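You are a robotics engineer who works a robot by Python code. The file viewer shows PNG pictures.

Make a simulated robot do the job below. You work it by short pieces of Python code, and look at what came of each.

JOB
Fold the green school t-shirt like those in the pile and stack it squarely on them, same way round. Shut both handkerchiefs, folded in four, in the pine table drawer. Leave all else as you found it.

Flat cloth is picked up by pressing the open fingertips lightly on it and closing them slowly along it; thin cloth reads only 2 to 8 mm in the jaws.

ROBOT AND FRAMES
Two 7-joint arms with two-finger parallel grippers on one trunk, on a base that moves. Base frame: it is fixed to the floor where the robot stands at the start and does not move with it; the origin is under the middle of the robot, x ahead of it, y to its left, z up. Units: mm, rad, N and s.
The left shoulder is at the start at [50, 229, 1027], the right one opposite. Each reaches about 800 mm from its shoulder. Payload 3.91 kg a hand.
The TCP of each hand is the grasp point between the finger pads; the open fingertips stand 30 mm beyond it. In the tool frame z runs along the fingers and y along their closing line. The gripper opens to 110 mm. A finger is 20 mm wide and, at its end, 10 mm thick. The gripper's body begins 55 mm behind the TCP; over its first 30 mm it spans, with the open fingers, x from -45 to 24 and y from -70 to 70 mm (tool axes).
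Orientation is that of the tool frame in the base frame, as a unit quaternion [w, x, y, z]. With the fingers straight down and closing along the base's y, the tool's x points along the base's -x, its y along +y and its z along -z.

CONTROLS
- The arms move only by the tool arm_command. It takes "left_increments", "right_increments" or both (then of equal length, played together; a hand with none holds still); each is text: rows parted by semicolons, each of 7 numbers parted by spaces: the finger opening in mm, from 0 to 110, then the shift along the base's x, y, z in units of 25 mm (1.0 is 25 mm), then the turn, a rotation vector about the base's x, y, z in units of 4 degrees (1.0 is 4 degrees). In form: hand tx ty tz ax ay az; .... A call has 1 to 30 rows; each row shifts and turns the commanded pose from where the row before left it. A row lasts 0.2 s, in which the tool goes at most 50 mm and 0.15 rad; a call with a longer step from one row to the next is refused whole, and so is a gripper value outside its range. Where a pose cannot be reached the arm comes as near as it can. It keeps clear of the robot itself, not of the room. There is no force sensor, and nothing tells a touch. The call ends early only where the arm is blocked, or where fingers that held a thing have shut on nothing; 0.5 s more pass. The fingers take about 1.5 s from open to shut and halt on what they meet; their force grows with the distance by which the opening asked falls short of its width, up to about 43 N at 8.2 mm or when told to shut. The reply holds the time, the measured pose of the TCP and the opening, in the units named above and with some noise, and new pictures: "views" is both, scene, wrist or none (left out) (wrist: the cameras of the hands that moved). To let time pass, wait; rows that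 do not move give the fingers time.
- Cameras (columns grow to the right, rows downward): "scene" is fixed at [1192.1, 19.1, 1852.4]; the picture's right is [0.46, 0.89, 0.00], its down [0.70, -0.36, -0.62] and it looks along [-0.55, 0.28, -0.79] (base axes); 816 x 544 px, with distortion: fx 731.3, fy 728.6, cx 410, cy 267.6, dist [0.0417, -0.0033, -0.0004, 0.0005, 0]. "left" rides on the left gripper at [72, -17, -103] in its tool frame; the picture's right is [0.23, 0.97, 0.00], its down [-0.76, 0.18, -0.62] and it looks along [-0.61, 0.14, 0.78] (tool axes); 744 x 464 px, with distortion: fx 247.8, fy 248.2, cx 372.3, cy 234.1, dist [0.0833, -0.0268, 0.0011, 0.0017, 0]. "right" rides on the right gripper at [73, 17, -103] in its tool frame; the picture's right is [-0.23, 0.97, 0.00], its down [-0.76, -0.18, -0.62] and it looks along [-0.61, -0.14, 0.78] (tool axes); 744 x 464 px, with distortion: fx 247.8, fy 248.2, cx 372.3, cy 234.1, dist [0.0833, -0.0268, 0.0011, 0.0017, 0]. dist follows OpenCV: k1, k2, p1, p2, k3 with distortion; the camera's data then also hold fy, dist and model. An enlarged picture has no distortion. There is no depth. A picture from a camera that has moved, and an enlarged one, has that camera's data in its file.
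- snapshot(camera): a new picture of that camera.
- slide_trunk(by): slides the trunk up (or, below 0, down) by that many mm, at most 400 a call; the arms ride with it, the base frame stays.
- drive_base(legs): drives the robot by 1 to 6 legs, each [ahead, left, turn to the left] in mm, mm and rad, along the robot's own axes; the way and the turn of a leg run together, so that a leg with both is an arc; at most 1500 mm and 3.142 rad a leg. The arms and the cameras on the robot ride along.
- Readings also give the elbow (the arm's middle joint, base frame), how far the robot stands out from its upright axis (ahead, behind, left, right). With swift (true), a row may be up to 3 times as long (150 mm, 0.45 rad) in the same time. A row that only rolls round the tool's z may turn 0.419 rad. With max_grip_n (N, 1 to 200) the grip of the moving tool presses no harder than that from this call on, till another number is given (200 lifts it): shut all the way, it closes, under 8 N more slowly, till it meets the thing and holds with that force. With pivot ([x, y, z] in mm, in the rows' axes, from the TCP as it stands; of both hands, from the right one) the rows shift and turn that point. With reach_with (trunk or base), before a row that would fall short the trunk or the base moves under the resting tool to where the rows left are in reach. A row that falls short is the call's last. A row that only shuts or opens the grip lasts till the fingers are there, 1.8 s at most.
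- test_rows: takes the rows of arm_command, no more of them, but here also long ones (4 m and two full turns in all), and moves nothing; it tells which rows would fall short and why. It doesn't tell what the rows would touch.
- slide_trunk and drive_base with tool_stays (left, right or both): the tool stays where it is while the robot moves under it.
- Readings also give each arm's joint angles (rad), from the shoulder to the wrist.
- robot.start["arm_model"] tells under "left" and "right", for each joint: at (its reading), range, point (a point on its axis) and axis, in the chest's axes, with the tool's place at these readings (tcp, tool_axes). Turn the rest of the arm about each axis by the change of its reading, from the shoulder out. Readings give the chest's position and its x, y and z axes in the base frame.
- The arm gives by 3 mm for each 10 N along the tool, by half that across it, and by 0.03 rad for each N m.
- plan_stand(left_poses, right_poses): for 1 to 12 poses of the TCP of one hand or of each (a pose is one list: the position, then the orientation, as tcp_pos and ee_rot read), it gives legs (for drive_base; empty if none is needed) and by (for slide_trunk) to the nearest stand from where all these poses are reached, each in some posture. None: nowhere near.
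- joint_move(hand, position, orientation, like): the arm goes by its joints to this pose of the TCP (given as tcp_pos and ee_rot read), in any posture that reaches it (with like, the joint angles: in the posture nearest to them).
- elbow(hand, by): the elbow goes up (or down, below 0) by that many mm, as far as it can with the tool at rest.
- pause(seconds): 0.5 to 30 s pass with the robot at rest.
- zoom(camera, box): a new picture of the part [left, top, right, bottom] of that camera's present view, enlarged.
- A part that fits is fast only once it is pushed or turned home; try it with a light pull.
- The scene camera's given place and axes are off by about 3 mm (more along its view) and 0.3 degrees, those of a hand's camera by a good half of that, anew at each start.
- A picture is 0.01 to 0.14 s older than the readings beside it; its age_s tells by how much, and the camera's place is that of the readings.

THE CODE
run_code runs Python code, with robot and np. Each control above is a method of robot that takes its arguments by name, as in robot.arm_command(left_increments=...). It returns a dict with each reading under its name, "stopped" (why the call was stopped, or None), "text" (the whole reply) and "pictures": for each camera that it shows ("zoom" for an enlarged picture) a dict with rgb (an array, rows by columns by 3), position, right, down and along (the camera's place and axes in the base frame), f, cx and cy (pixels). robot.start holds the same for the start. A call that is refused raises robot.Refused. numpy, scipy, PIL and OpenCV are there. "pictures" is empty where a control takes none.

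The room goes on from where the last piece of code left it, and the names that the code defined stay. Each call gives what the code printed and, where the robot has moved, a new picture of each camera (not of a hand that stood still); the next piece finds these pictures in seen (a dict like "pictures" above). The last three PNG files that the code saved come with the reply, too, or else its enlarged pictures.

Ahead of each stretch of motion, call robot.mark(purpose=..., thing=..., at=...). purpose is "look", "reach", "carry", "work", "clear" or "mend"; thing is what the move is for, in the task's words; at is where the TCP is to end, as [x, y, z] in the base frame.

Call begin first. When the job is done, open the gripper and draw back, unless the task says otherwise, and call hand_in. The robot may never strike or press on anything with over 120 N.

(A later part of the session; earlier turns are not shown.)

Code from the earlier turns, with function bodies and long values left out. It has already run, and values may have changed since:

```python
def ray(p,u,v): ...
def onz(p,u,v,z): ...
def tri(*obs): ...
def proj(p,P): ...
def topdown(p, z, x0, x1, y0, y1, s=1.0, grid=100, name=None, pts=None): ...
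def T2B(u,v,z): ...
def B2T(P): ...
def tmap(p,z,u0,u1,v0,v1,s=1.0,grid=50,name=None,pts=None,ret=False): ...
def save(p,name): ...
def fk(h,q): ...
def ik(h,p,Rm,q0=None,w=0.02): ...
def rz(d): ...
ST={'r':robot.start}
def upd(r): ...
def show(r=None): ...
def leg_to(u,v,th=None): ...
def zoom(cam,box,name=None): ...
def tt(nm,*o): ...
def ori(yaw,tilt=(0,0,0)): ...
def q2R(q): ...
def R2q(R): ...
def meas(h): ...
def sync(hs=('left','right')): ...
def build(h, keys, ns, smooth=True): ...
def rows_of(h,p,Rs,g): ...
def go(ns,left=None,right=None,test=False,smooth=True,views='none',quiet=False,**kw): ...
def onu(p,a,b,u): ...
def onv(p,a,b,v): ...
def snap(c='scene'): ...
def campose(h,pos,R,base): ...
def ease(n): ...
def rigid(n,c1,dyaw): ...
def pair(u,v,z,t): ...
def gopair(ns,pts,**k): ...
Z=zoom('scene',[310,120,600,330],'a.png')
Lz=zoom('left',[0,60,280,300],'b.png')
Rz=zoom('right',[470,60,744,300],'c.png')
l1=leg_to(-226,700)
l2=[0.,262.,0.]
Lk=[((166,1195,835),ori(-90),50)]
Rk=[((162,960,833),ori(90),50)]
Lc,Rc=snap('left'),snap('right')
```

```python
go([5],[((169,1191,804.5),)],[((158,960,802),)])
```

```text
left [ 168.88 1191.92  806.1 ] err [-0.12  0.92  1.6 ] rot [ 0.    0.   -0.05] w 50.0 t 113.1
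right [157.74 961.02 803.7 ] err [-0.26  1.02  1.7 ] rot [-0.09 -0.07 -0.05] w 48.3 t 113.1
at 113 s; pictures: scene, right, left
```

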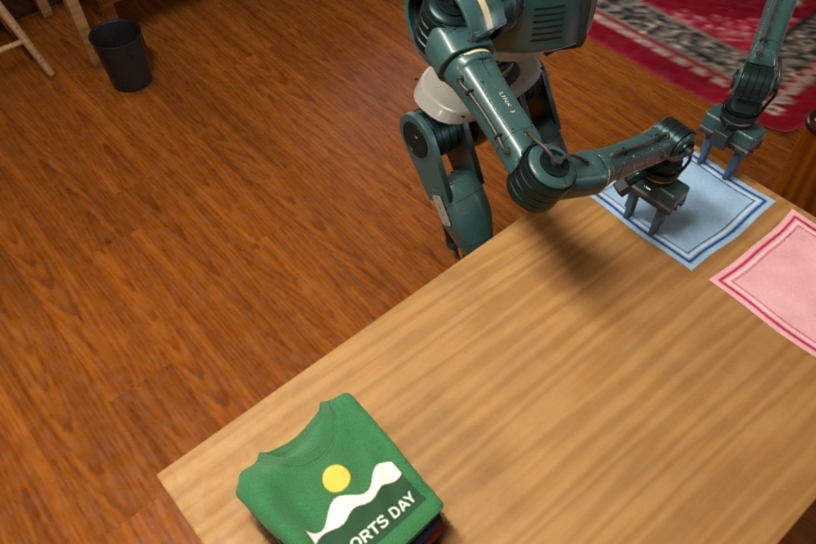

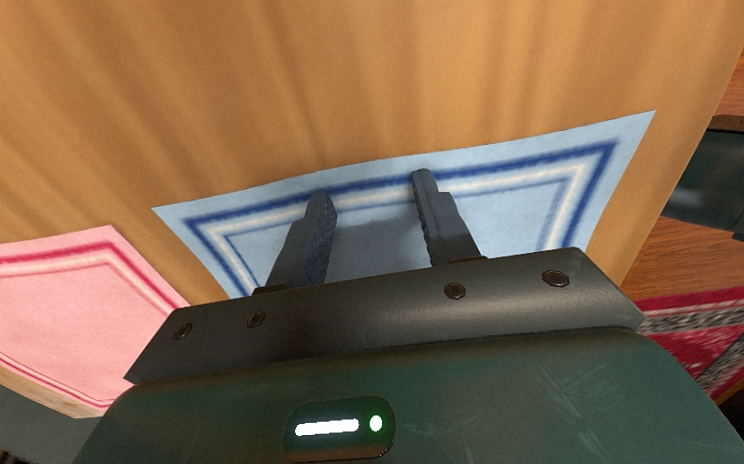

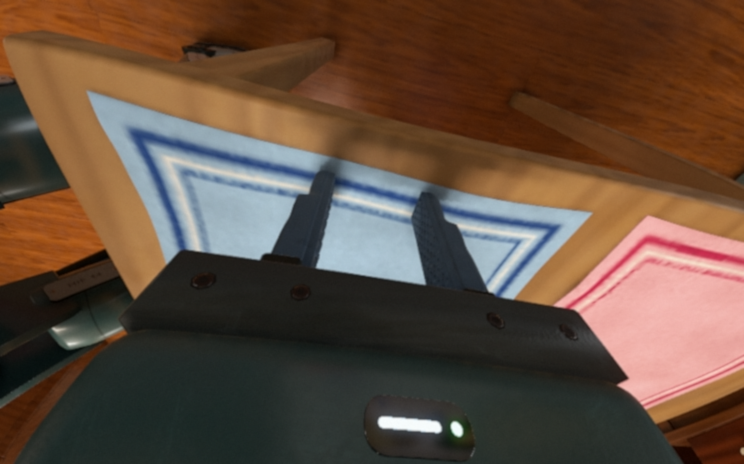

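```python
robot.mark(purpose='work',thing='blue handkerchief',at=T2B(169,1191,806).tolist())
go([1,8],[((169,1191,803.5),),(None,None,0)],[((158,960,801),),(None,None,0)])
zoom('right',[280,110,480,270],'a.png');zoom('left',[270,110,470,270],'b.png');
```

```text
left [ 169.13 1191.24  806.2 ] err [0.13 0.24 2.7 ] rot [ 0.03 -0.41 -0.3 ] w 1.9 t 116.7
right [157.47 961.18 803.7 ] err [-0.53  1.18  2.7 ] rot [0.41 0.03 0.11] w 1.9 t 116.7
at 117 s; pictures: scene, right, left, a.png, b.png
```

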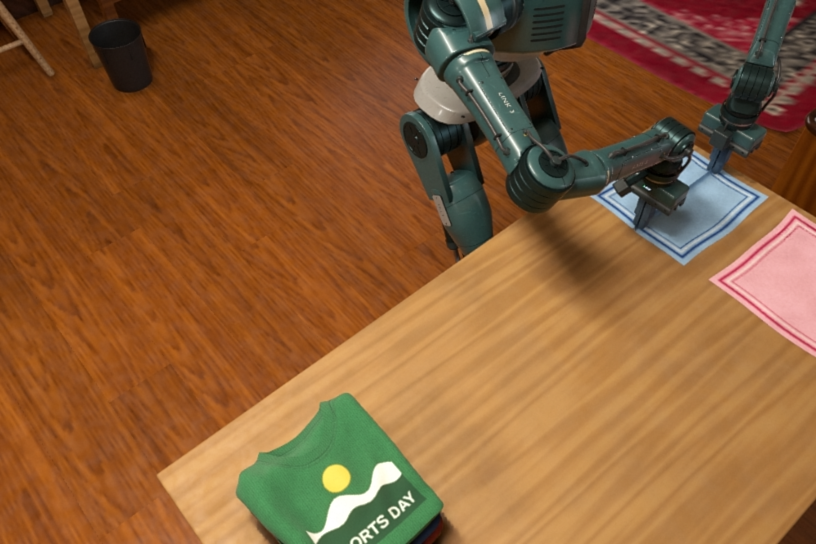

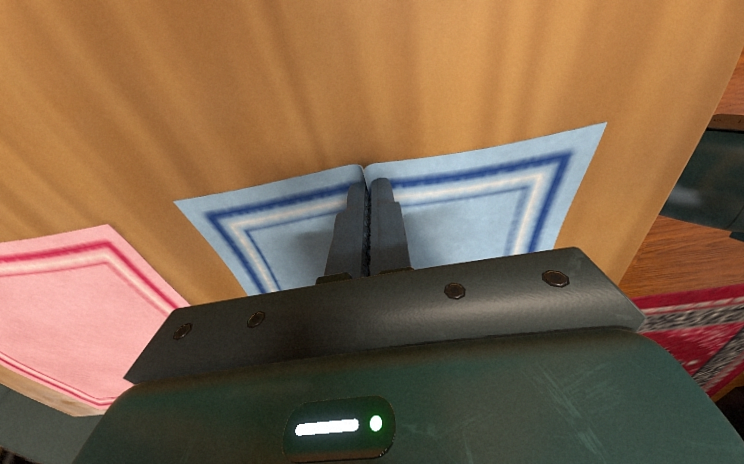

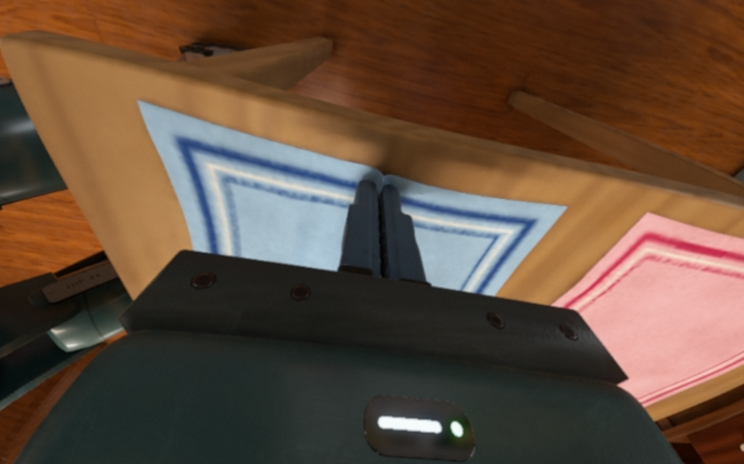

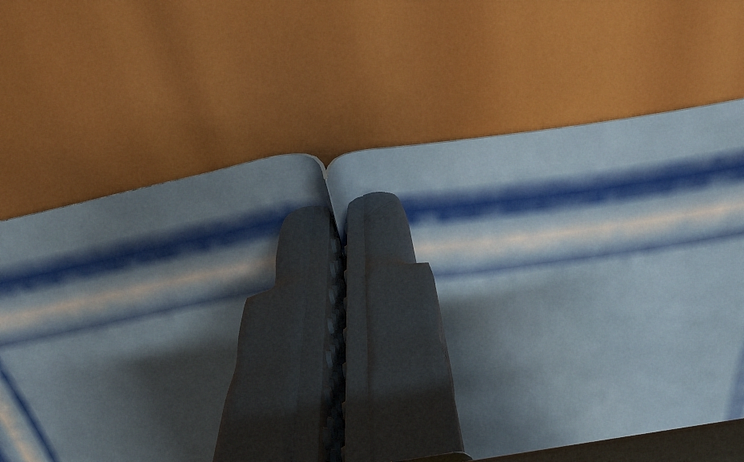

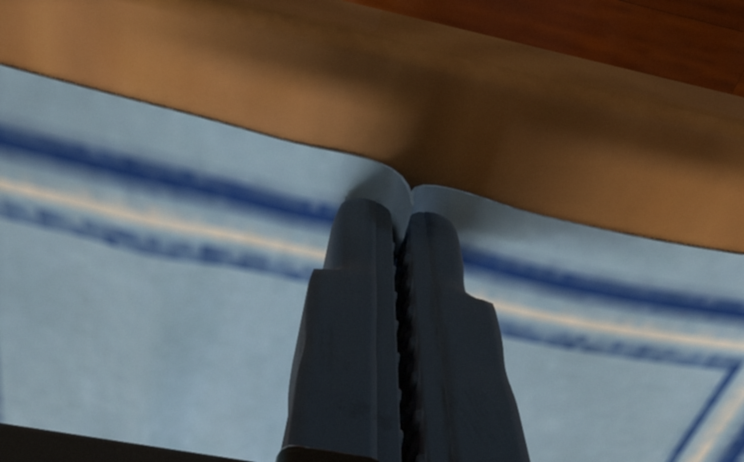

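```python
robot.mark(purpose='work',thing='blue handkerchief',at=T2B(64,892,935).tolist())
Lk=[((160,1185,925),),((64,893,936),)];Rk=[((152,953,922.5),),((58,660,933.5),)]
def hk(u,vr,z,t,sep=233): return ((u+3,vr+sep,z+1.25),ori(-90,(0,t,0))),((u-3,vr,z-1.25),ori(90,(0,t,0)))
a,b=hk(186,660,812,35)
go([6,12,10],Lk+[a],Rk+[b],test=True)
go([6,12],Lk,Rk)
zoom('scene',[430,120,700,320],'a.png');
```

```text
every row is in reach
left [ 64.37 893.59 936.5 ] err [0.37 0.59 0.5 ] rot [0.25 0.05 0.11] w 1.9 t 120.7
right [ 57.92 660.43 934.1 ] err [-0.08  0.43  0.6 ] rot [ 0.16 -0.02  0.11] w 1.9 t 120.7
at 121 s; pictures: scene, right, left, a.png
```

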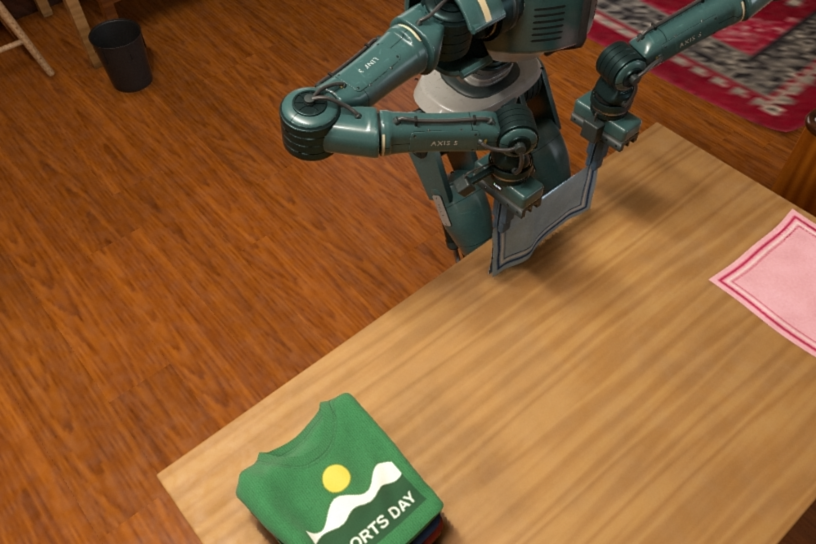

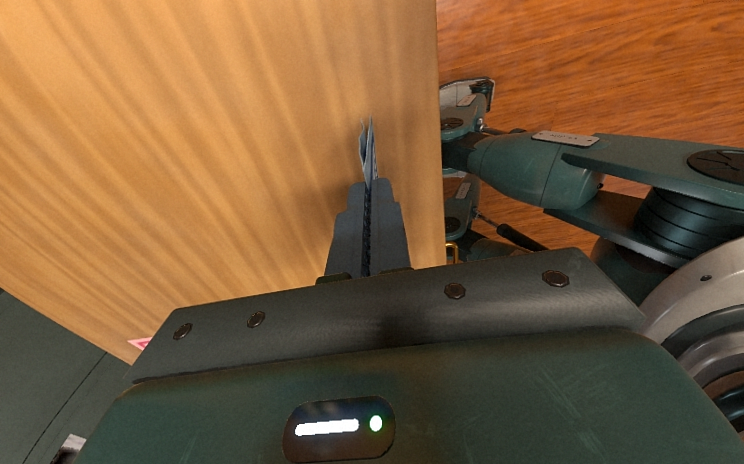

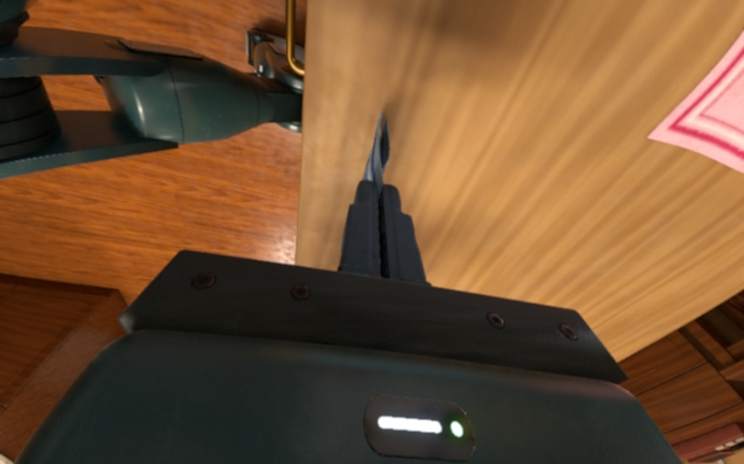

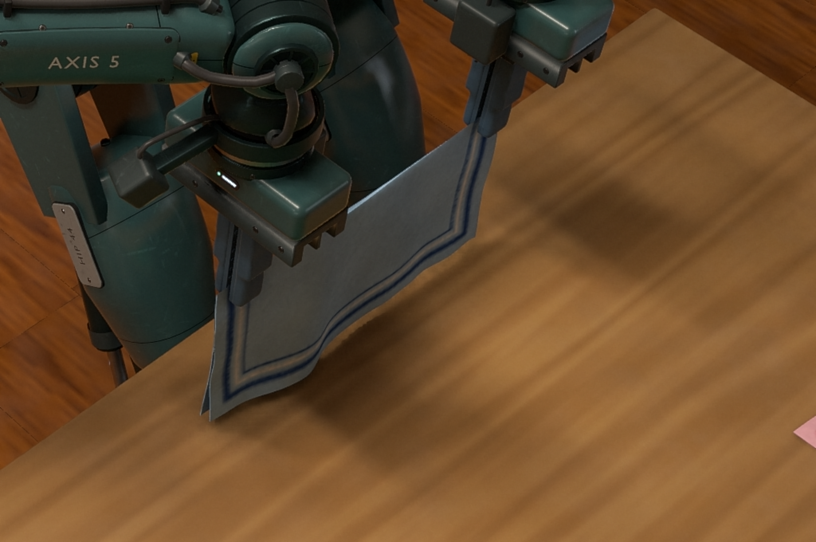

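```python
def gohk(ns,pts,**k):
    K=[hk(*p) for p in pts];return go(ns,[a for a,b in K],[b for a,b in K],**k)
robot.mark(purpose='work',thing='blue handkerchief',at=T2B(191,893,813).tolist())
gohk([3,4,6],[(76,660,914,6),(130,660,866,20),(189,660,812.5,35)])
robot.mark(purpose='clear',thing='blue handkerchief',at=T2B(230,900,875).tolist())
a,b=hk(228,660,868,30)
go([1,5],[(None,None,18),(a[0],a[1],26)],[(None,None,18),(b[0],b[1],26)])
Z=zoom('scene',[430,150,700,350],'a.png');tmap(Z,775,20,260,600,950,2.5,name='b.png');
```

```text
left [191.41 893.25 813.7 ] err [-0.59  0.25 -0.05] rot [-0.4   0.03  0.31] w 1.9 t 124.3
right [185.42 661.52 811.4 ] err [-0.58  1.52  0.15] rot [ 0.   -0.12 -0.25] w 1.9 t 124.3
left [230.75 893.45 868.5 ] err [-0.25  0.45 -0.75] rot [-0.08 -0.12  0.02] w 24.9 t 127.1
right [224.86 660.87 867.1 ] err [-0.14  0.87  0.35] rot [ 0.08 -0.24 -0.28] w 25.5 t 127.1
at 127 s; pictures: scene, right, left, a.png, b.png
```

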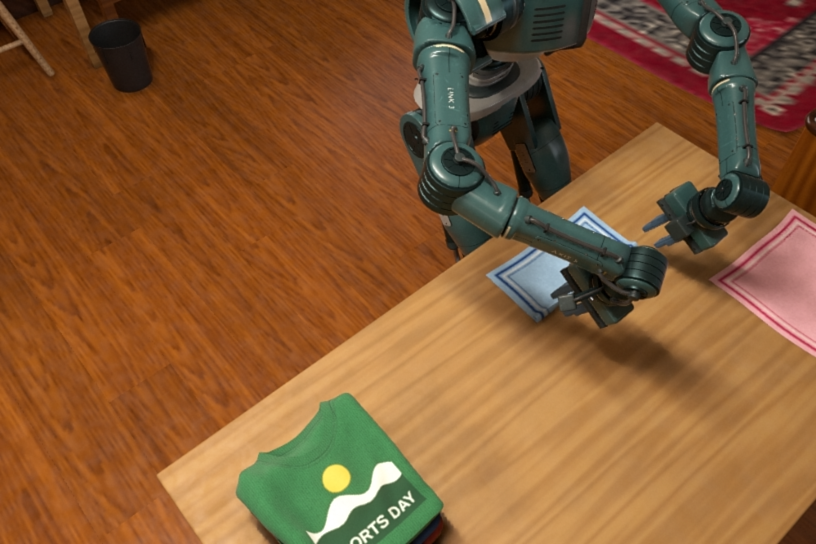

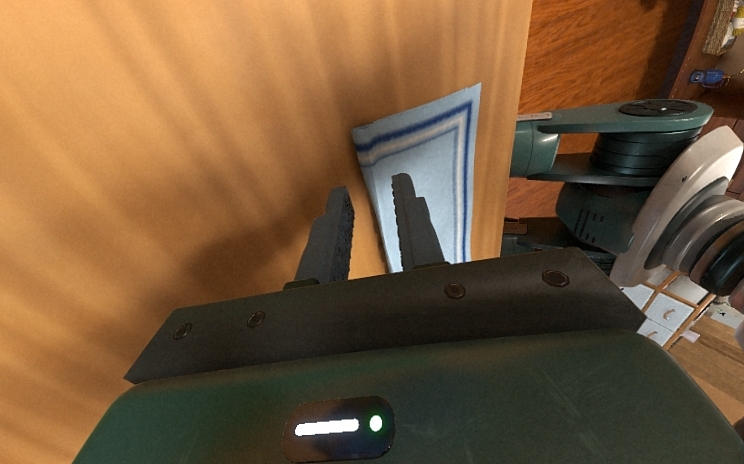

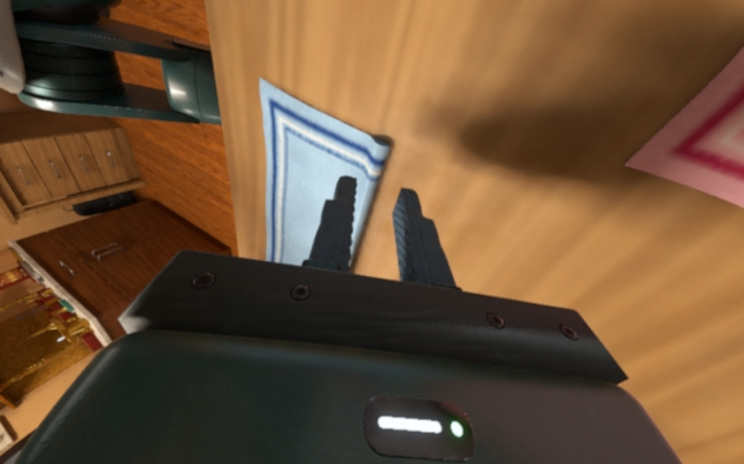

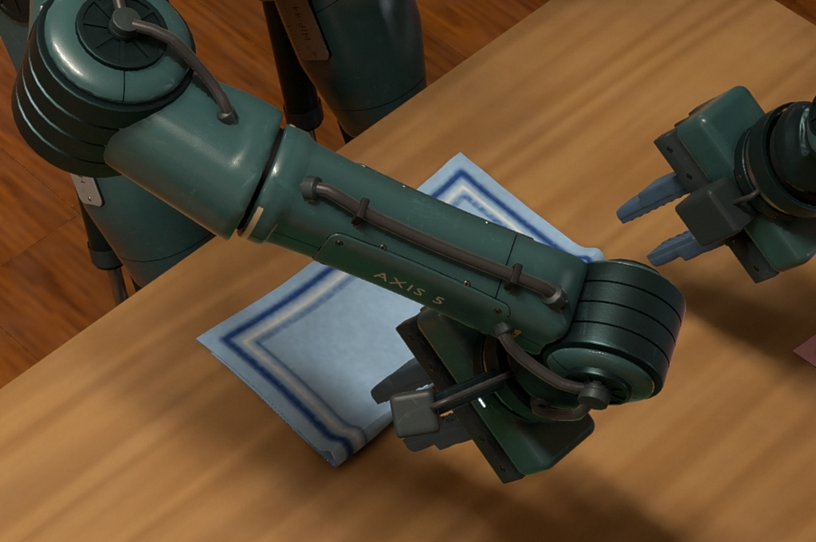

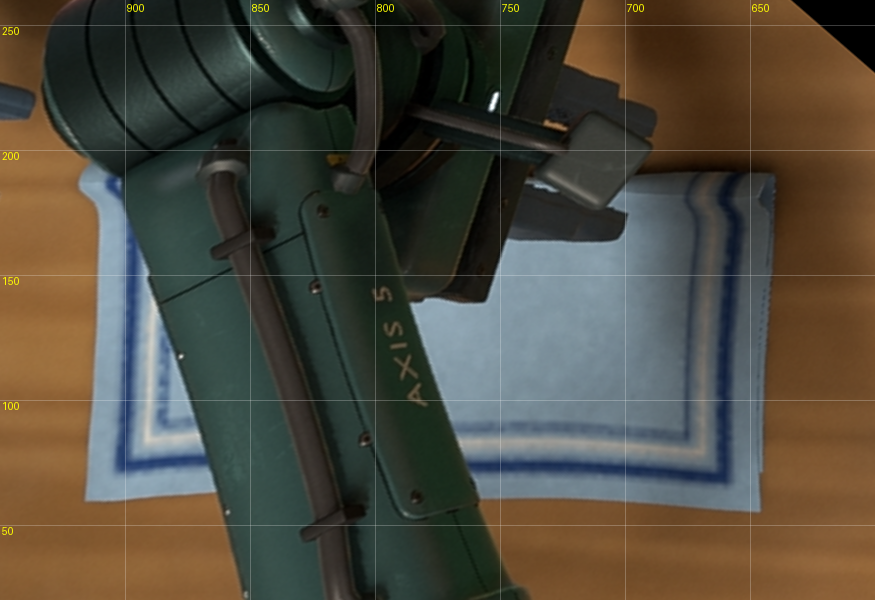

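```python
def lean(c,t,yaw):
    # TCP for the near fingertip's edge at c, fingers pointing away by t degrees
    a=np.radians(t);zt=np.array([np.sin(a),0,-np.cos(a)]);e=np.array([np.cos(a),0,np.sin(a)])
    return (np.array(c,float)-30*zt+32*e,ori(yaw,(0,-t,0)),50)
robot.mark(purpose='reach',thing='pink handkerchief',at=T2B(448,1194,818).tolist())
Lk=[lean((436,1194,800),32,-90)];Rk=[lean((426,963,798),32,90)]
r=go([15],Lk,Rk,test=True)
if 'every row' in r['text']:
    go([15],Lk,Rk)
    Lc,Rc=snap('left'),snap('right')
    tmap(Lc,777,300,640,1100,1260,2.5,name='a.png',pts=[(436,1194)]);tmap(Rc,775,300,640,900,1060,2.5,name='b.png',pts=[(426,963)]);
```

```text
every row is in reach
left [ 446.98 1194.82  842.  ] err [-0.26  0.82 -0.4 ] rot [-0.11 -0.16  0.05] w 50.9 t 130.7
right [437.34 964.17 840.3 ] err [ 0.1   1.17 -0.1 ] rot [ 0.09 -0.    0.01] w 48.5 t 130.7
at 131 s; pictures: scene, right, left, a.png, b.png
```

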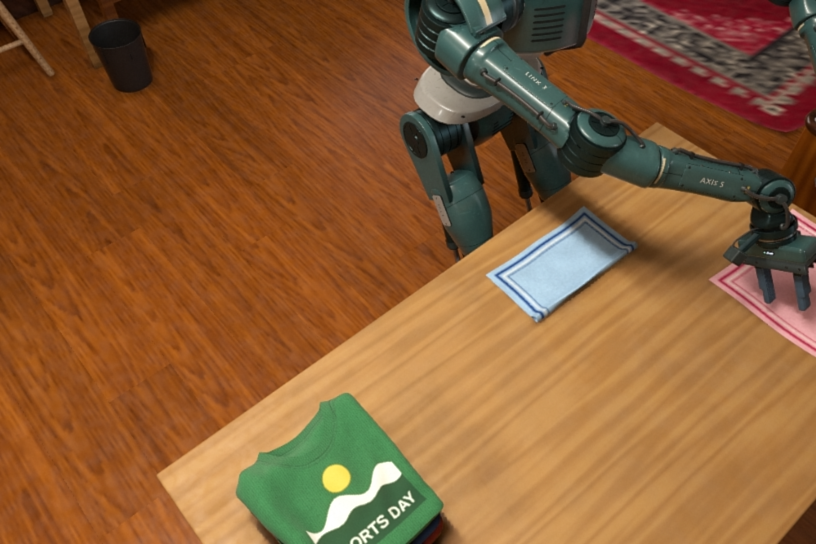

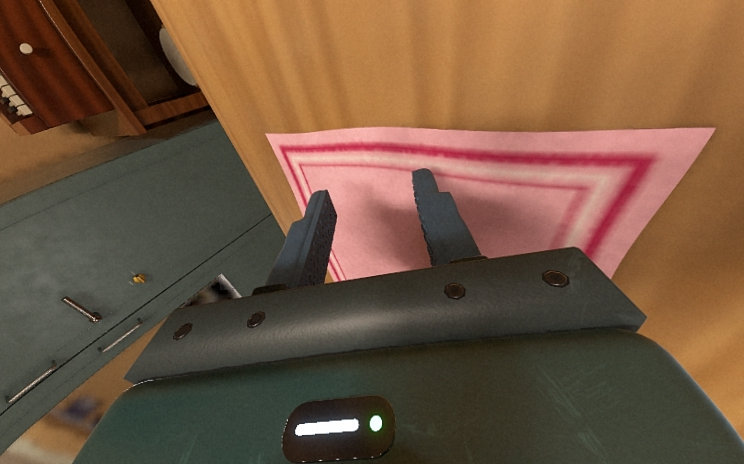

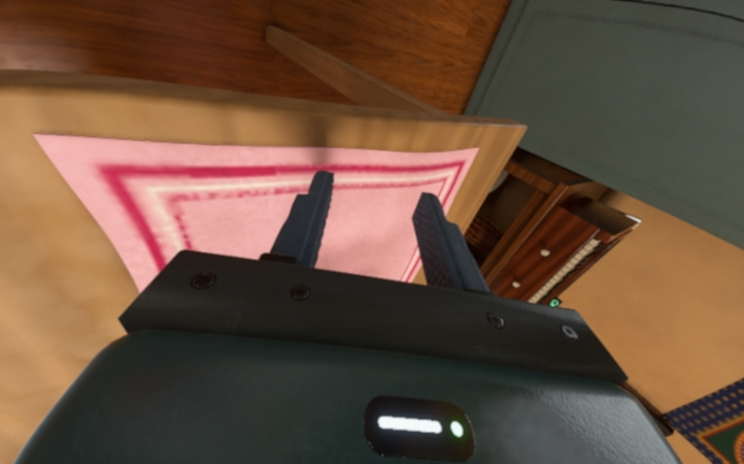

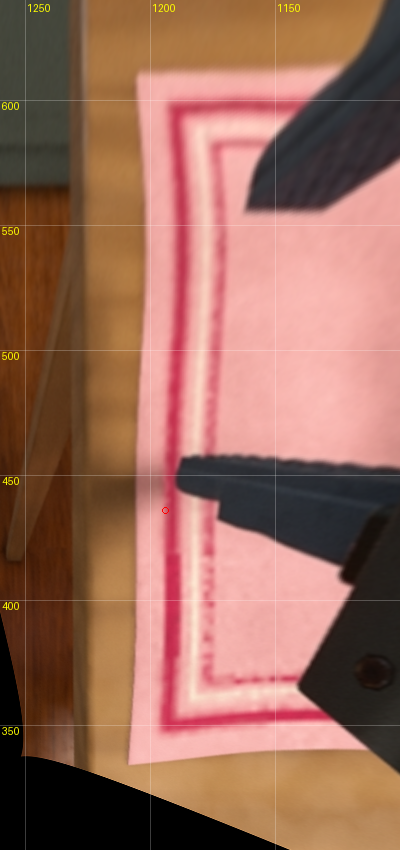

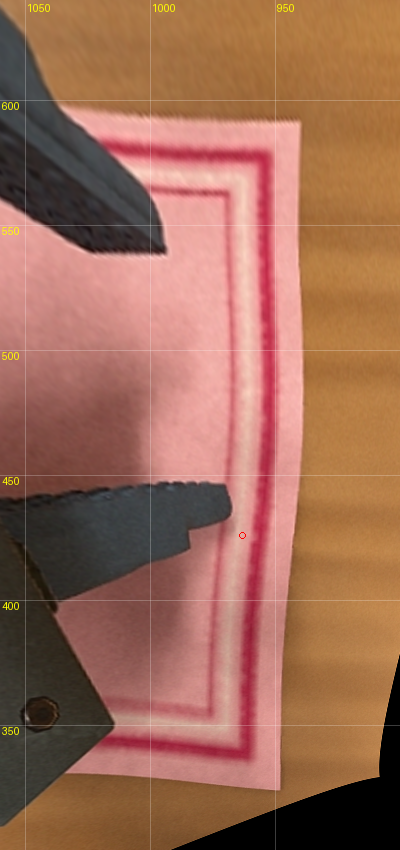

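```python
go([5],[lean((436,1189,774),32,-90)],[lean((424,960,771.5),32,90)])
```

```text
left [ 447.22 1190.24  822.7 ] err [-0.02  1.24  6.3 ] rot [ 0.04 -0.18  0.09] w 50.4 t 132.1
right [434.67 961.21 816.2 ] err [-0.57  1.21  2.3 ] rot [ 0.16 -0.09  0.03] w 48.5 t 132.1
at 132 s; pictures: scene, right, left
```

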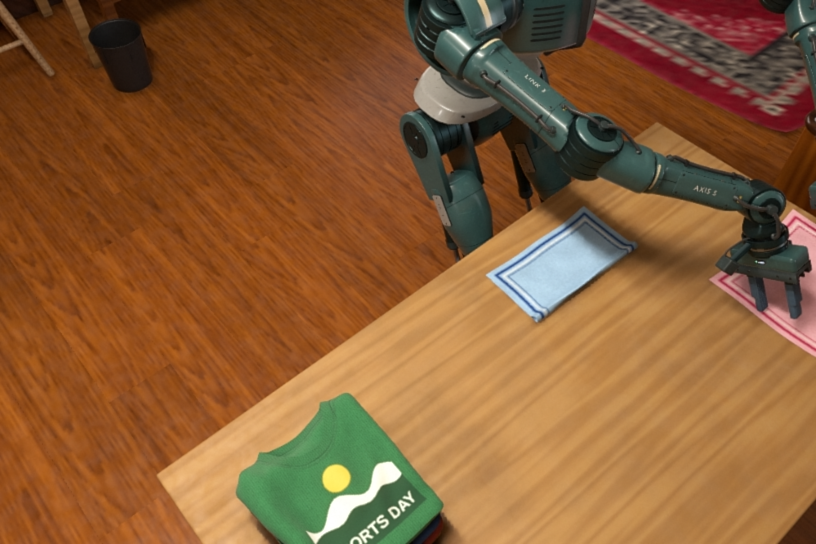

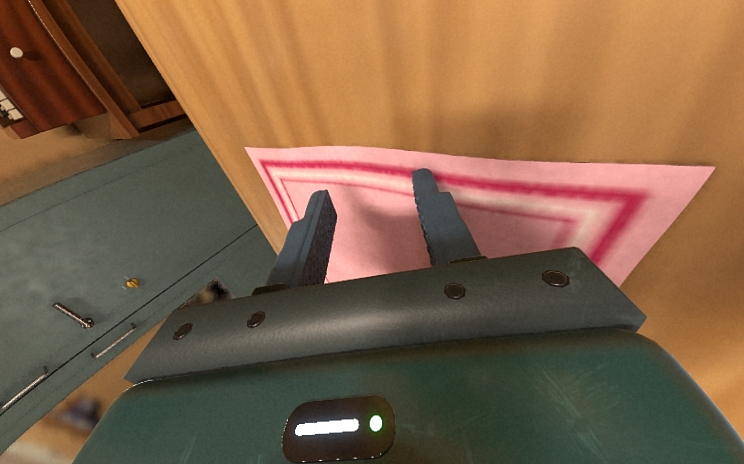

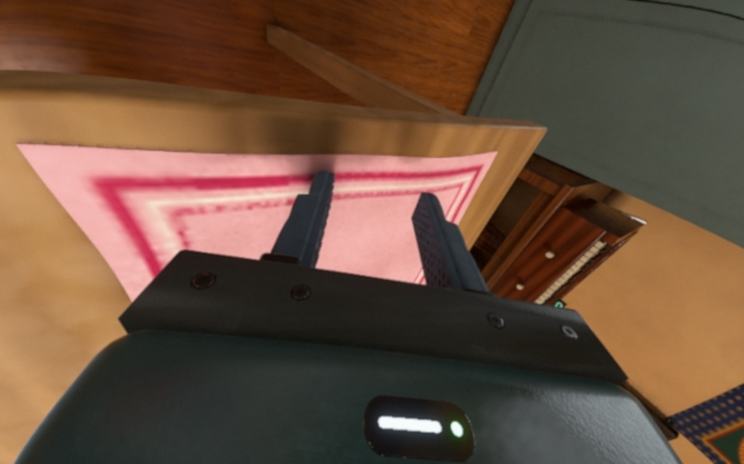

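```python
robot.mark(purpose='work',thing='pink handkerchief',at=T2B(303,1189,805).tolist())
n=13;Lk=[];Rk=[]
for i,s in enumerate(ease(n)):
    Lk.append(lean((436-165*s,1189,777.8-3.3*s),32*(1-s),-90));Rk.append(lean((424-165*s,960,771.5),32*(1-s),90))
go([1]*n,Lk,Rk,smooth=False)
Lc,Rc=snap('left'),snap('right')
tmap(Lc,777,140,480,1100,1260,2.5,name='a.png',pts=[(303,1189)]);tmap(Rc,774,140,480,900,1060,2.5,name='b.png',pts=[(291,960)]);
```

```text
left [ 303.22 1189.41  808.1 ] err [0.22 0.41 3.6 ] rot [ 0.07 -0.09 -0.14] w 48.1 t 135.6
right [289.83 960.69 803.6 ] err [-1.17  0.69  2.1 ] rot [ 0.16 -0.02  0.11] w 48.3 t 135.6
at 136 s; pictures: scene, right, left, a.png, b.png
```

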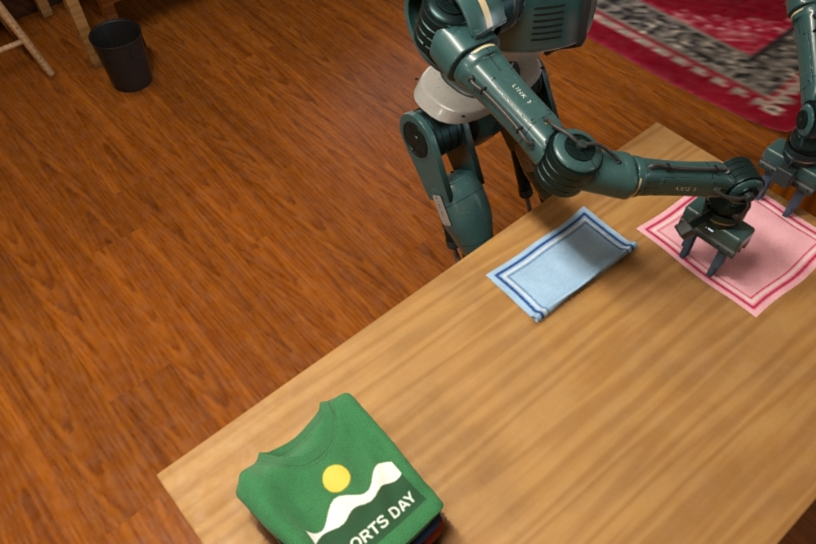

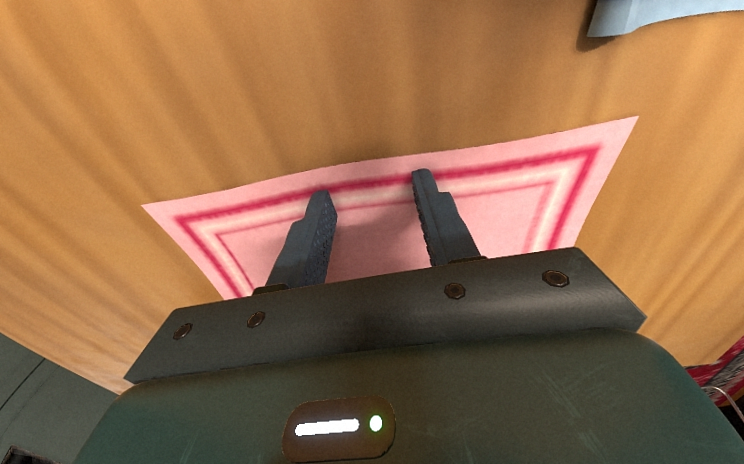

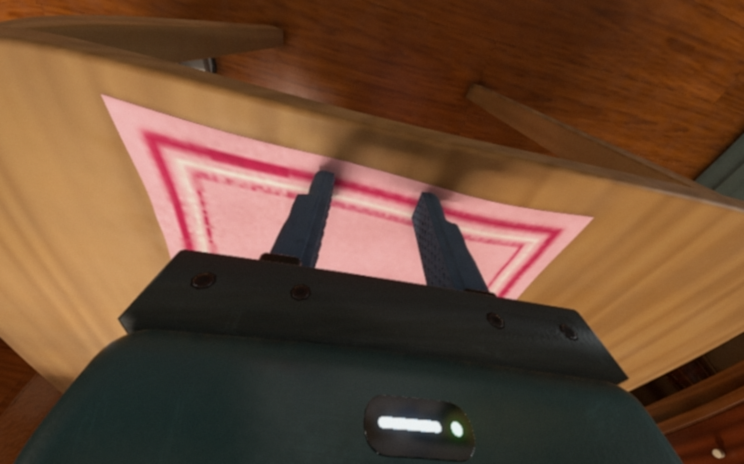

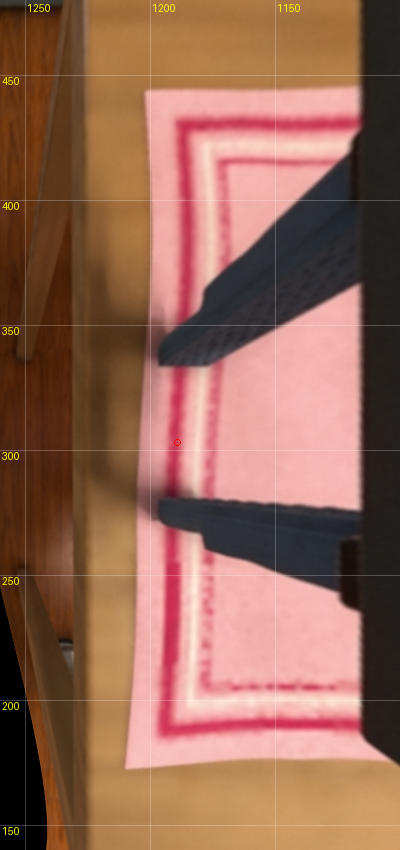

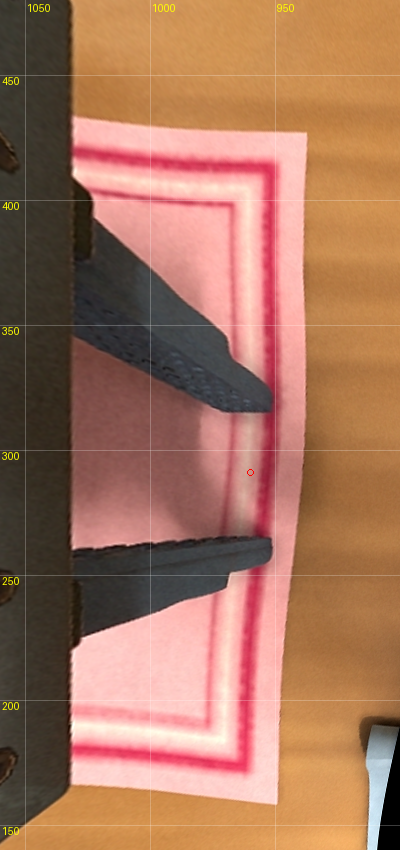

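```python
go([8],[((303,1189,805.3),None,0)],[((291,960,801),None,0)])
print(ST['r']['left_gripper_width'],ST['r']['right_gripper_width'])
if min(ST['r']['left_gripper_width'],ST['r']['right_gripper_width'])>1.0:
    robot.mark(purpose='work',thing='pink handkerchief',at=T2B(66,1191,935).tolist())
    go([6,9],[((280,1190,920),),((66,1191,936),)],[((270,960,917),),((58,960,933.5),)])
zoom('scene',[560,80,816,300],'a.png');
```

```text
left [ 302.45 1188.77  808.  ] err [-0.55 -0.23  2.7 ] rot [-0.22 -0.46  0.02] w 1.9 t 139.1
right [291.16 961.51 803.3 ] err [0.16 1.51 2.3 ] rot [0.41 0.03 0.11] w 2.1 t 139.1
1.9 2.1
left [  65.34 1192.05  935.7 ] err [-0.66  1.05 -0.3 ] rot [-0.09 -0.07 -0.14] w 1.9 t 142.7
right [ 57.86 960.58 934.  ] err [-0.14  0.58  0.5 ] rot [-0.02 -0.16  0.11] w 2.1 t 142.7
at 143 s; pictures: scene, right, left, a.png
```

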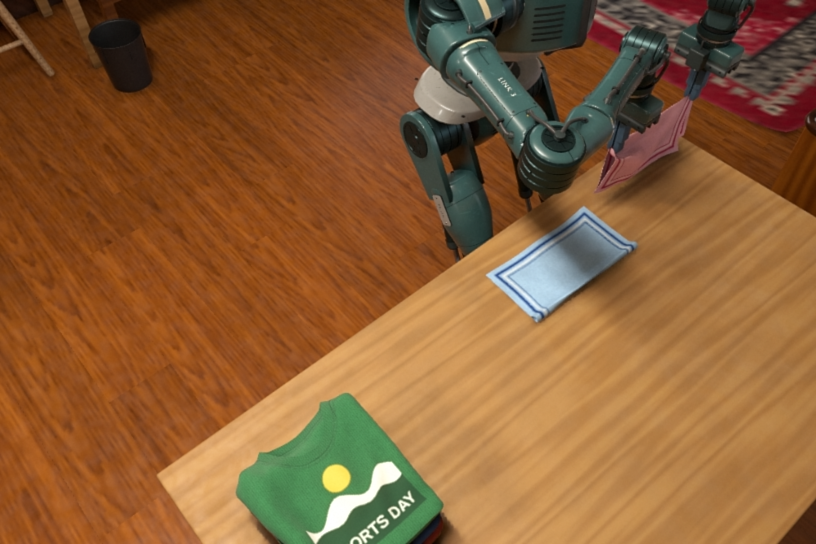

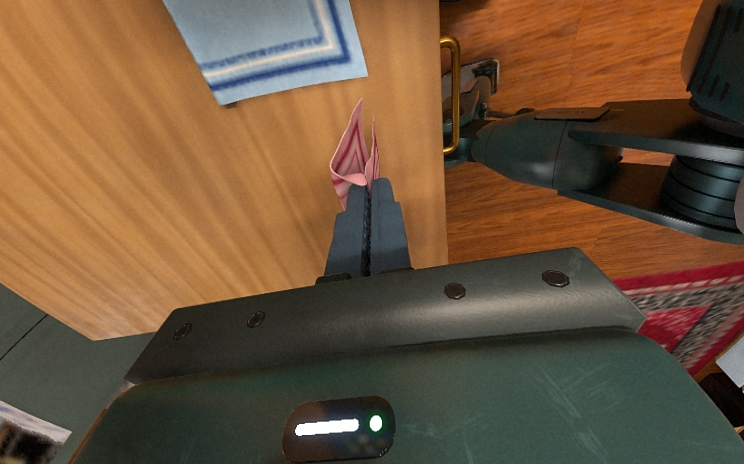

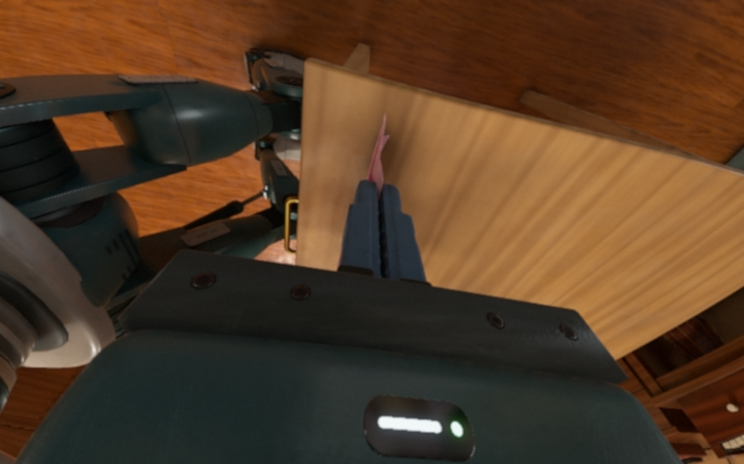

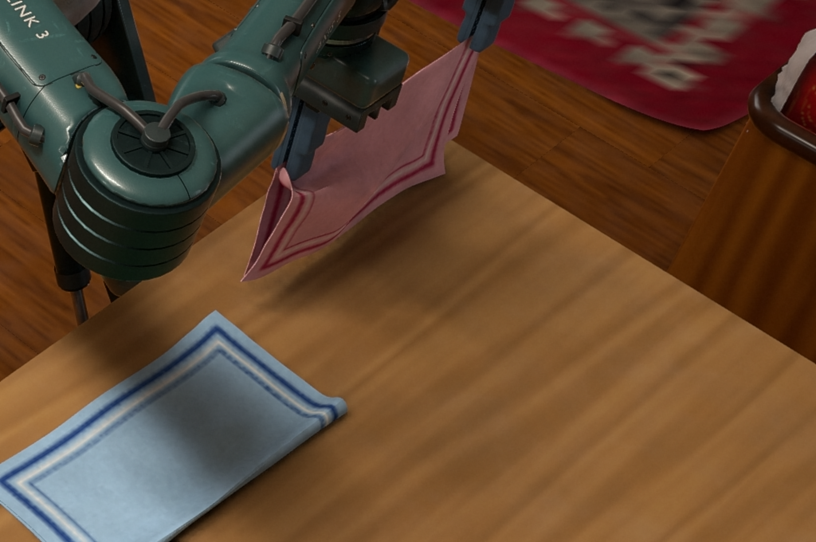

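```python
Hr=zoom('right',[300,20,500,220],'a.png');Hl=zoom('left',[260,100,420,270],'b.png');zoom('scene',[580,70,720,210],'c.png');
```

```text
at 143 s; pictures: a.png, b.png, c.png
```

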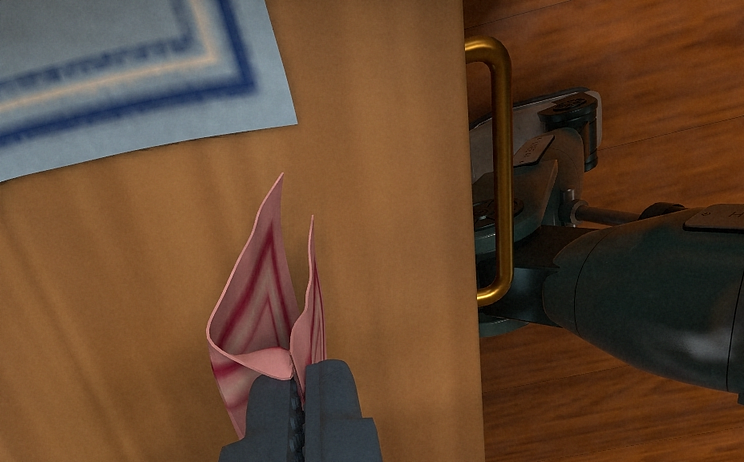

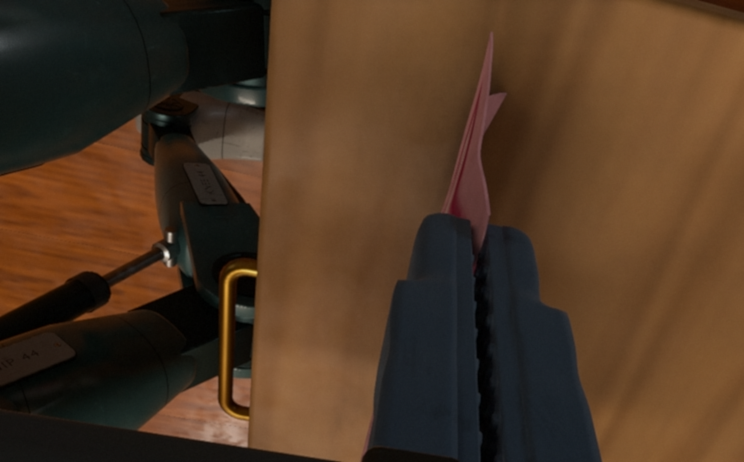

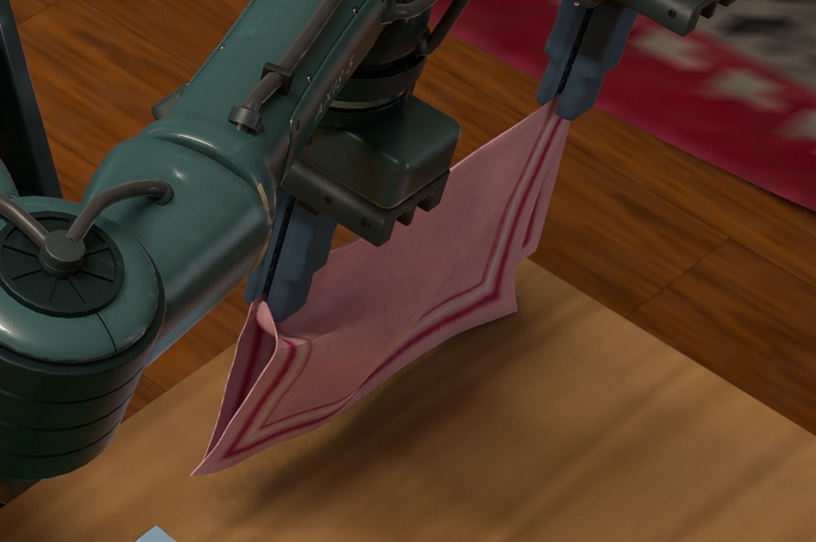

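```python
tt('handle R end',(Hr,500,50),(Hl,228,410));tt('handle L end',(Hr,503,292),(Hl,230,270))
robot.mark(purpose='work',thing='pink handkerchief',at=T2B(198,1192,813).tolist())
gohk([3,4,6],[(80,960,914,6,232),(138,960,866,20,232),(198,960,812.5,35,232)])
zoom('right',[300,20,560,220],'a.png');zoom('left',[200,40,460,240],'b.png');zoom('scene',[580,100,760,250],'c.png');
```

```text
handle R end [-36.91 918.85 693.73] [4.9 4.9]
handle L end [ -36.4  1032.89  694.63] [3.6 3.6]
left [ 200.67 1190.65  813.2 ] err [-0.33 -1.35 -0.55] rot [-0.43  0.19  0.15] w 2.1 t 146.0
right [194.53 961.31 811.3 ] err [-0.47  1.31  0.05] rot [ 0.46  0.06 -0.23] w 2.1 t 146.0
at 147 s; pictures: scene, right, left, a.png, b.png, c.png
```

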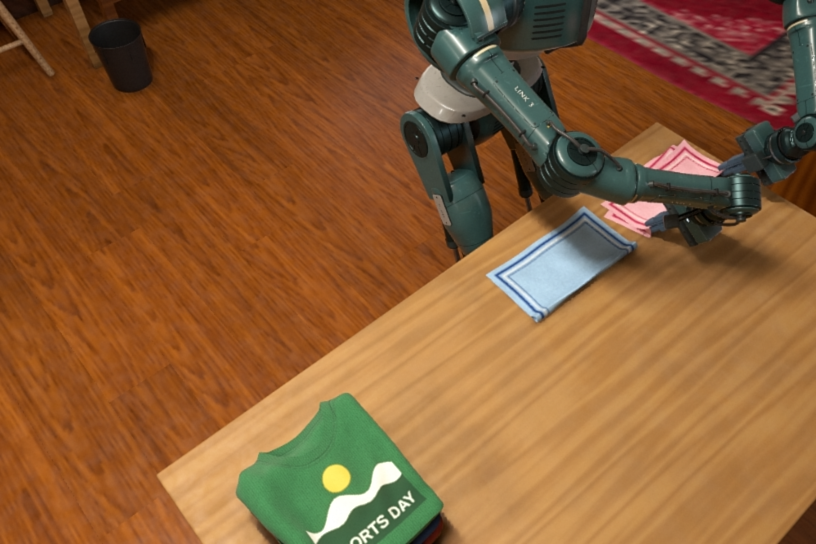

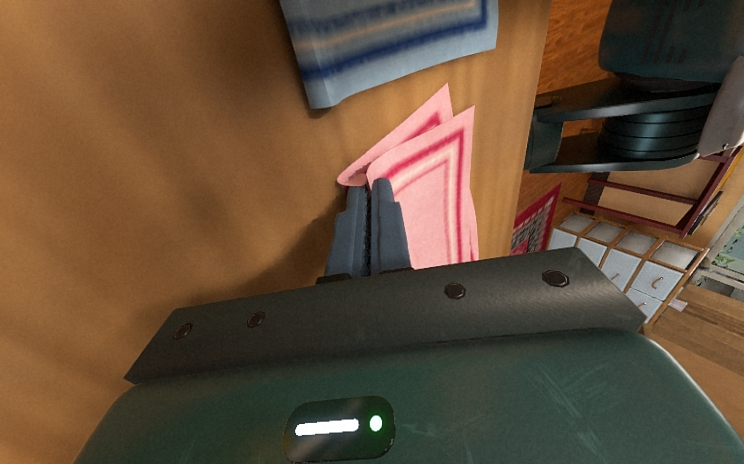

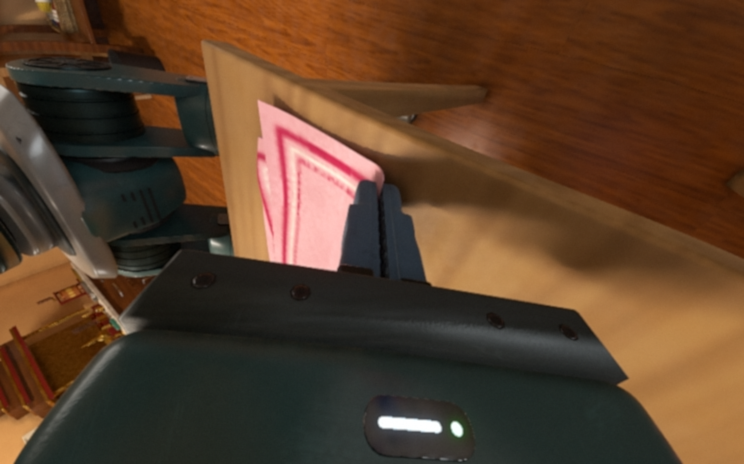

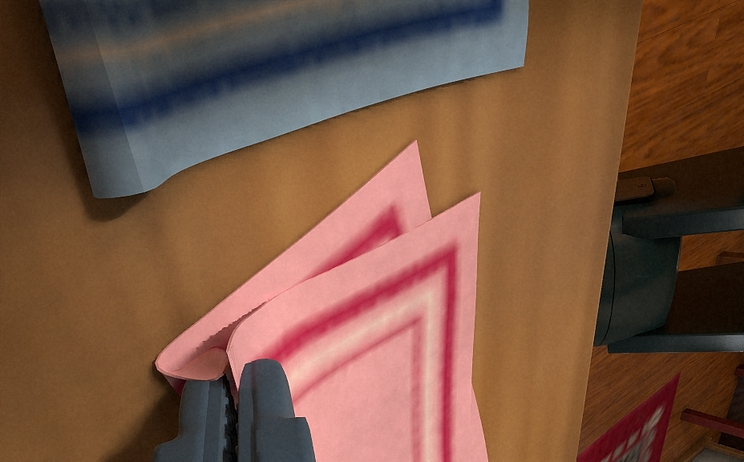

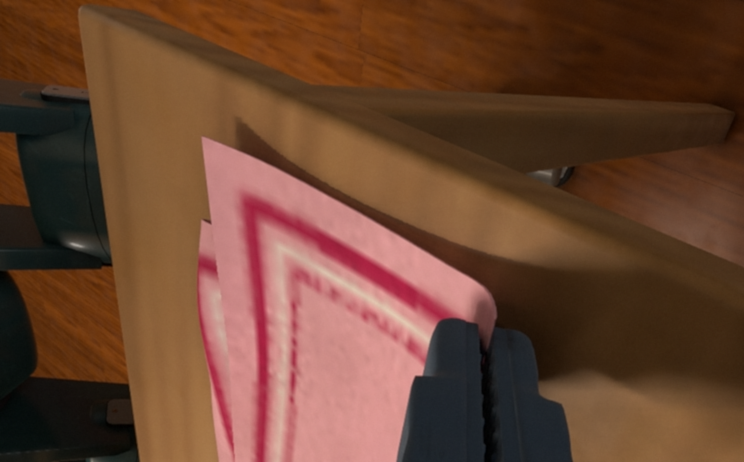

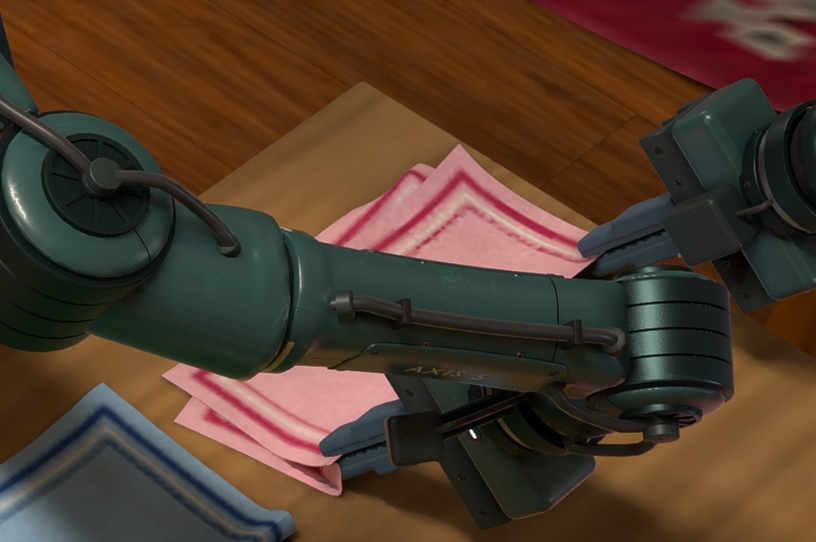

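```python
zoom('right',[325,150,405,215],'a.png')
robot.mark(purpose='clear',thing='pink handkerchief',at=T2B(225,1192,868).tolist())
a,b=hk(222,960,866,20,232)
go([1,5],[(None,None,18),(a[0],a[1],30)],[(None,None,18),(b[0],b[1],30)])
Lc,Rc=snap('left'),snap('right')
tmap(Rc,775,20,260,890,1150,3,name='b.png');tmap(Lc,778,20,260,1000,1260,3,name='c.png');
```

```text
left [ 224.22 1192.79  867.2 ] err [-0.78  0.79 -0.05] rot [ 0.07 -0.16  0.06] w 31.0 t 150.1
right [219.03 960.97 865.5 ] err [0.03 0.97 0.75] rot [-0.13  0.03 -0.23] w 30.2 t 150.1
at 150 s; pictures: scene, right, left, a.png, b.png, c.png
```

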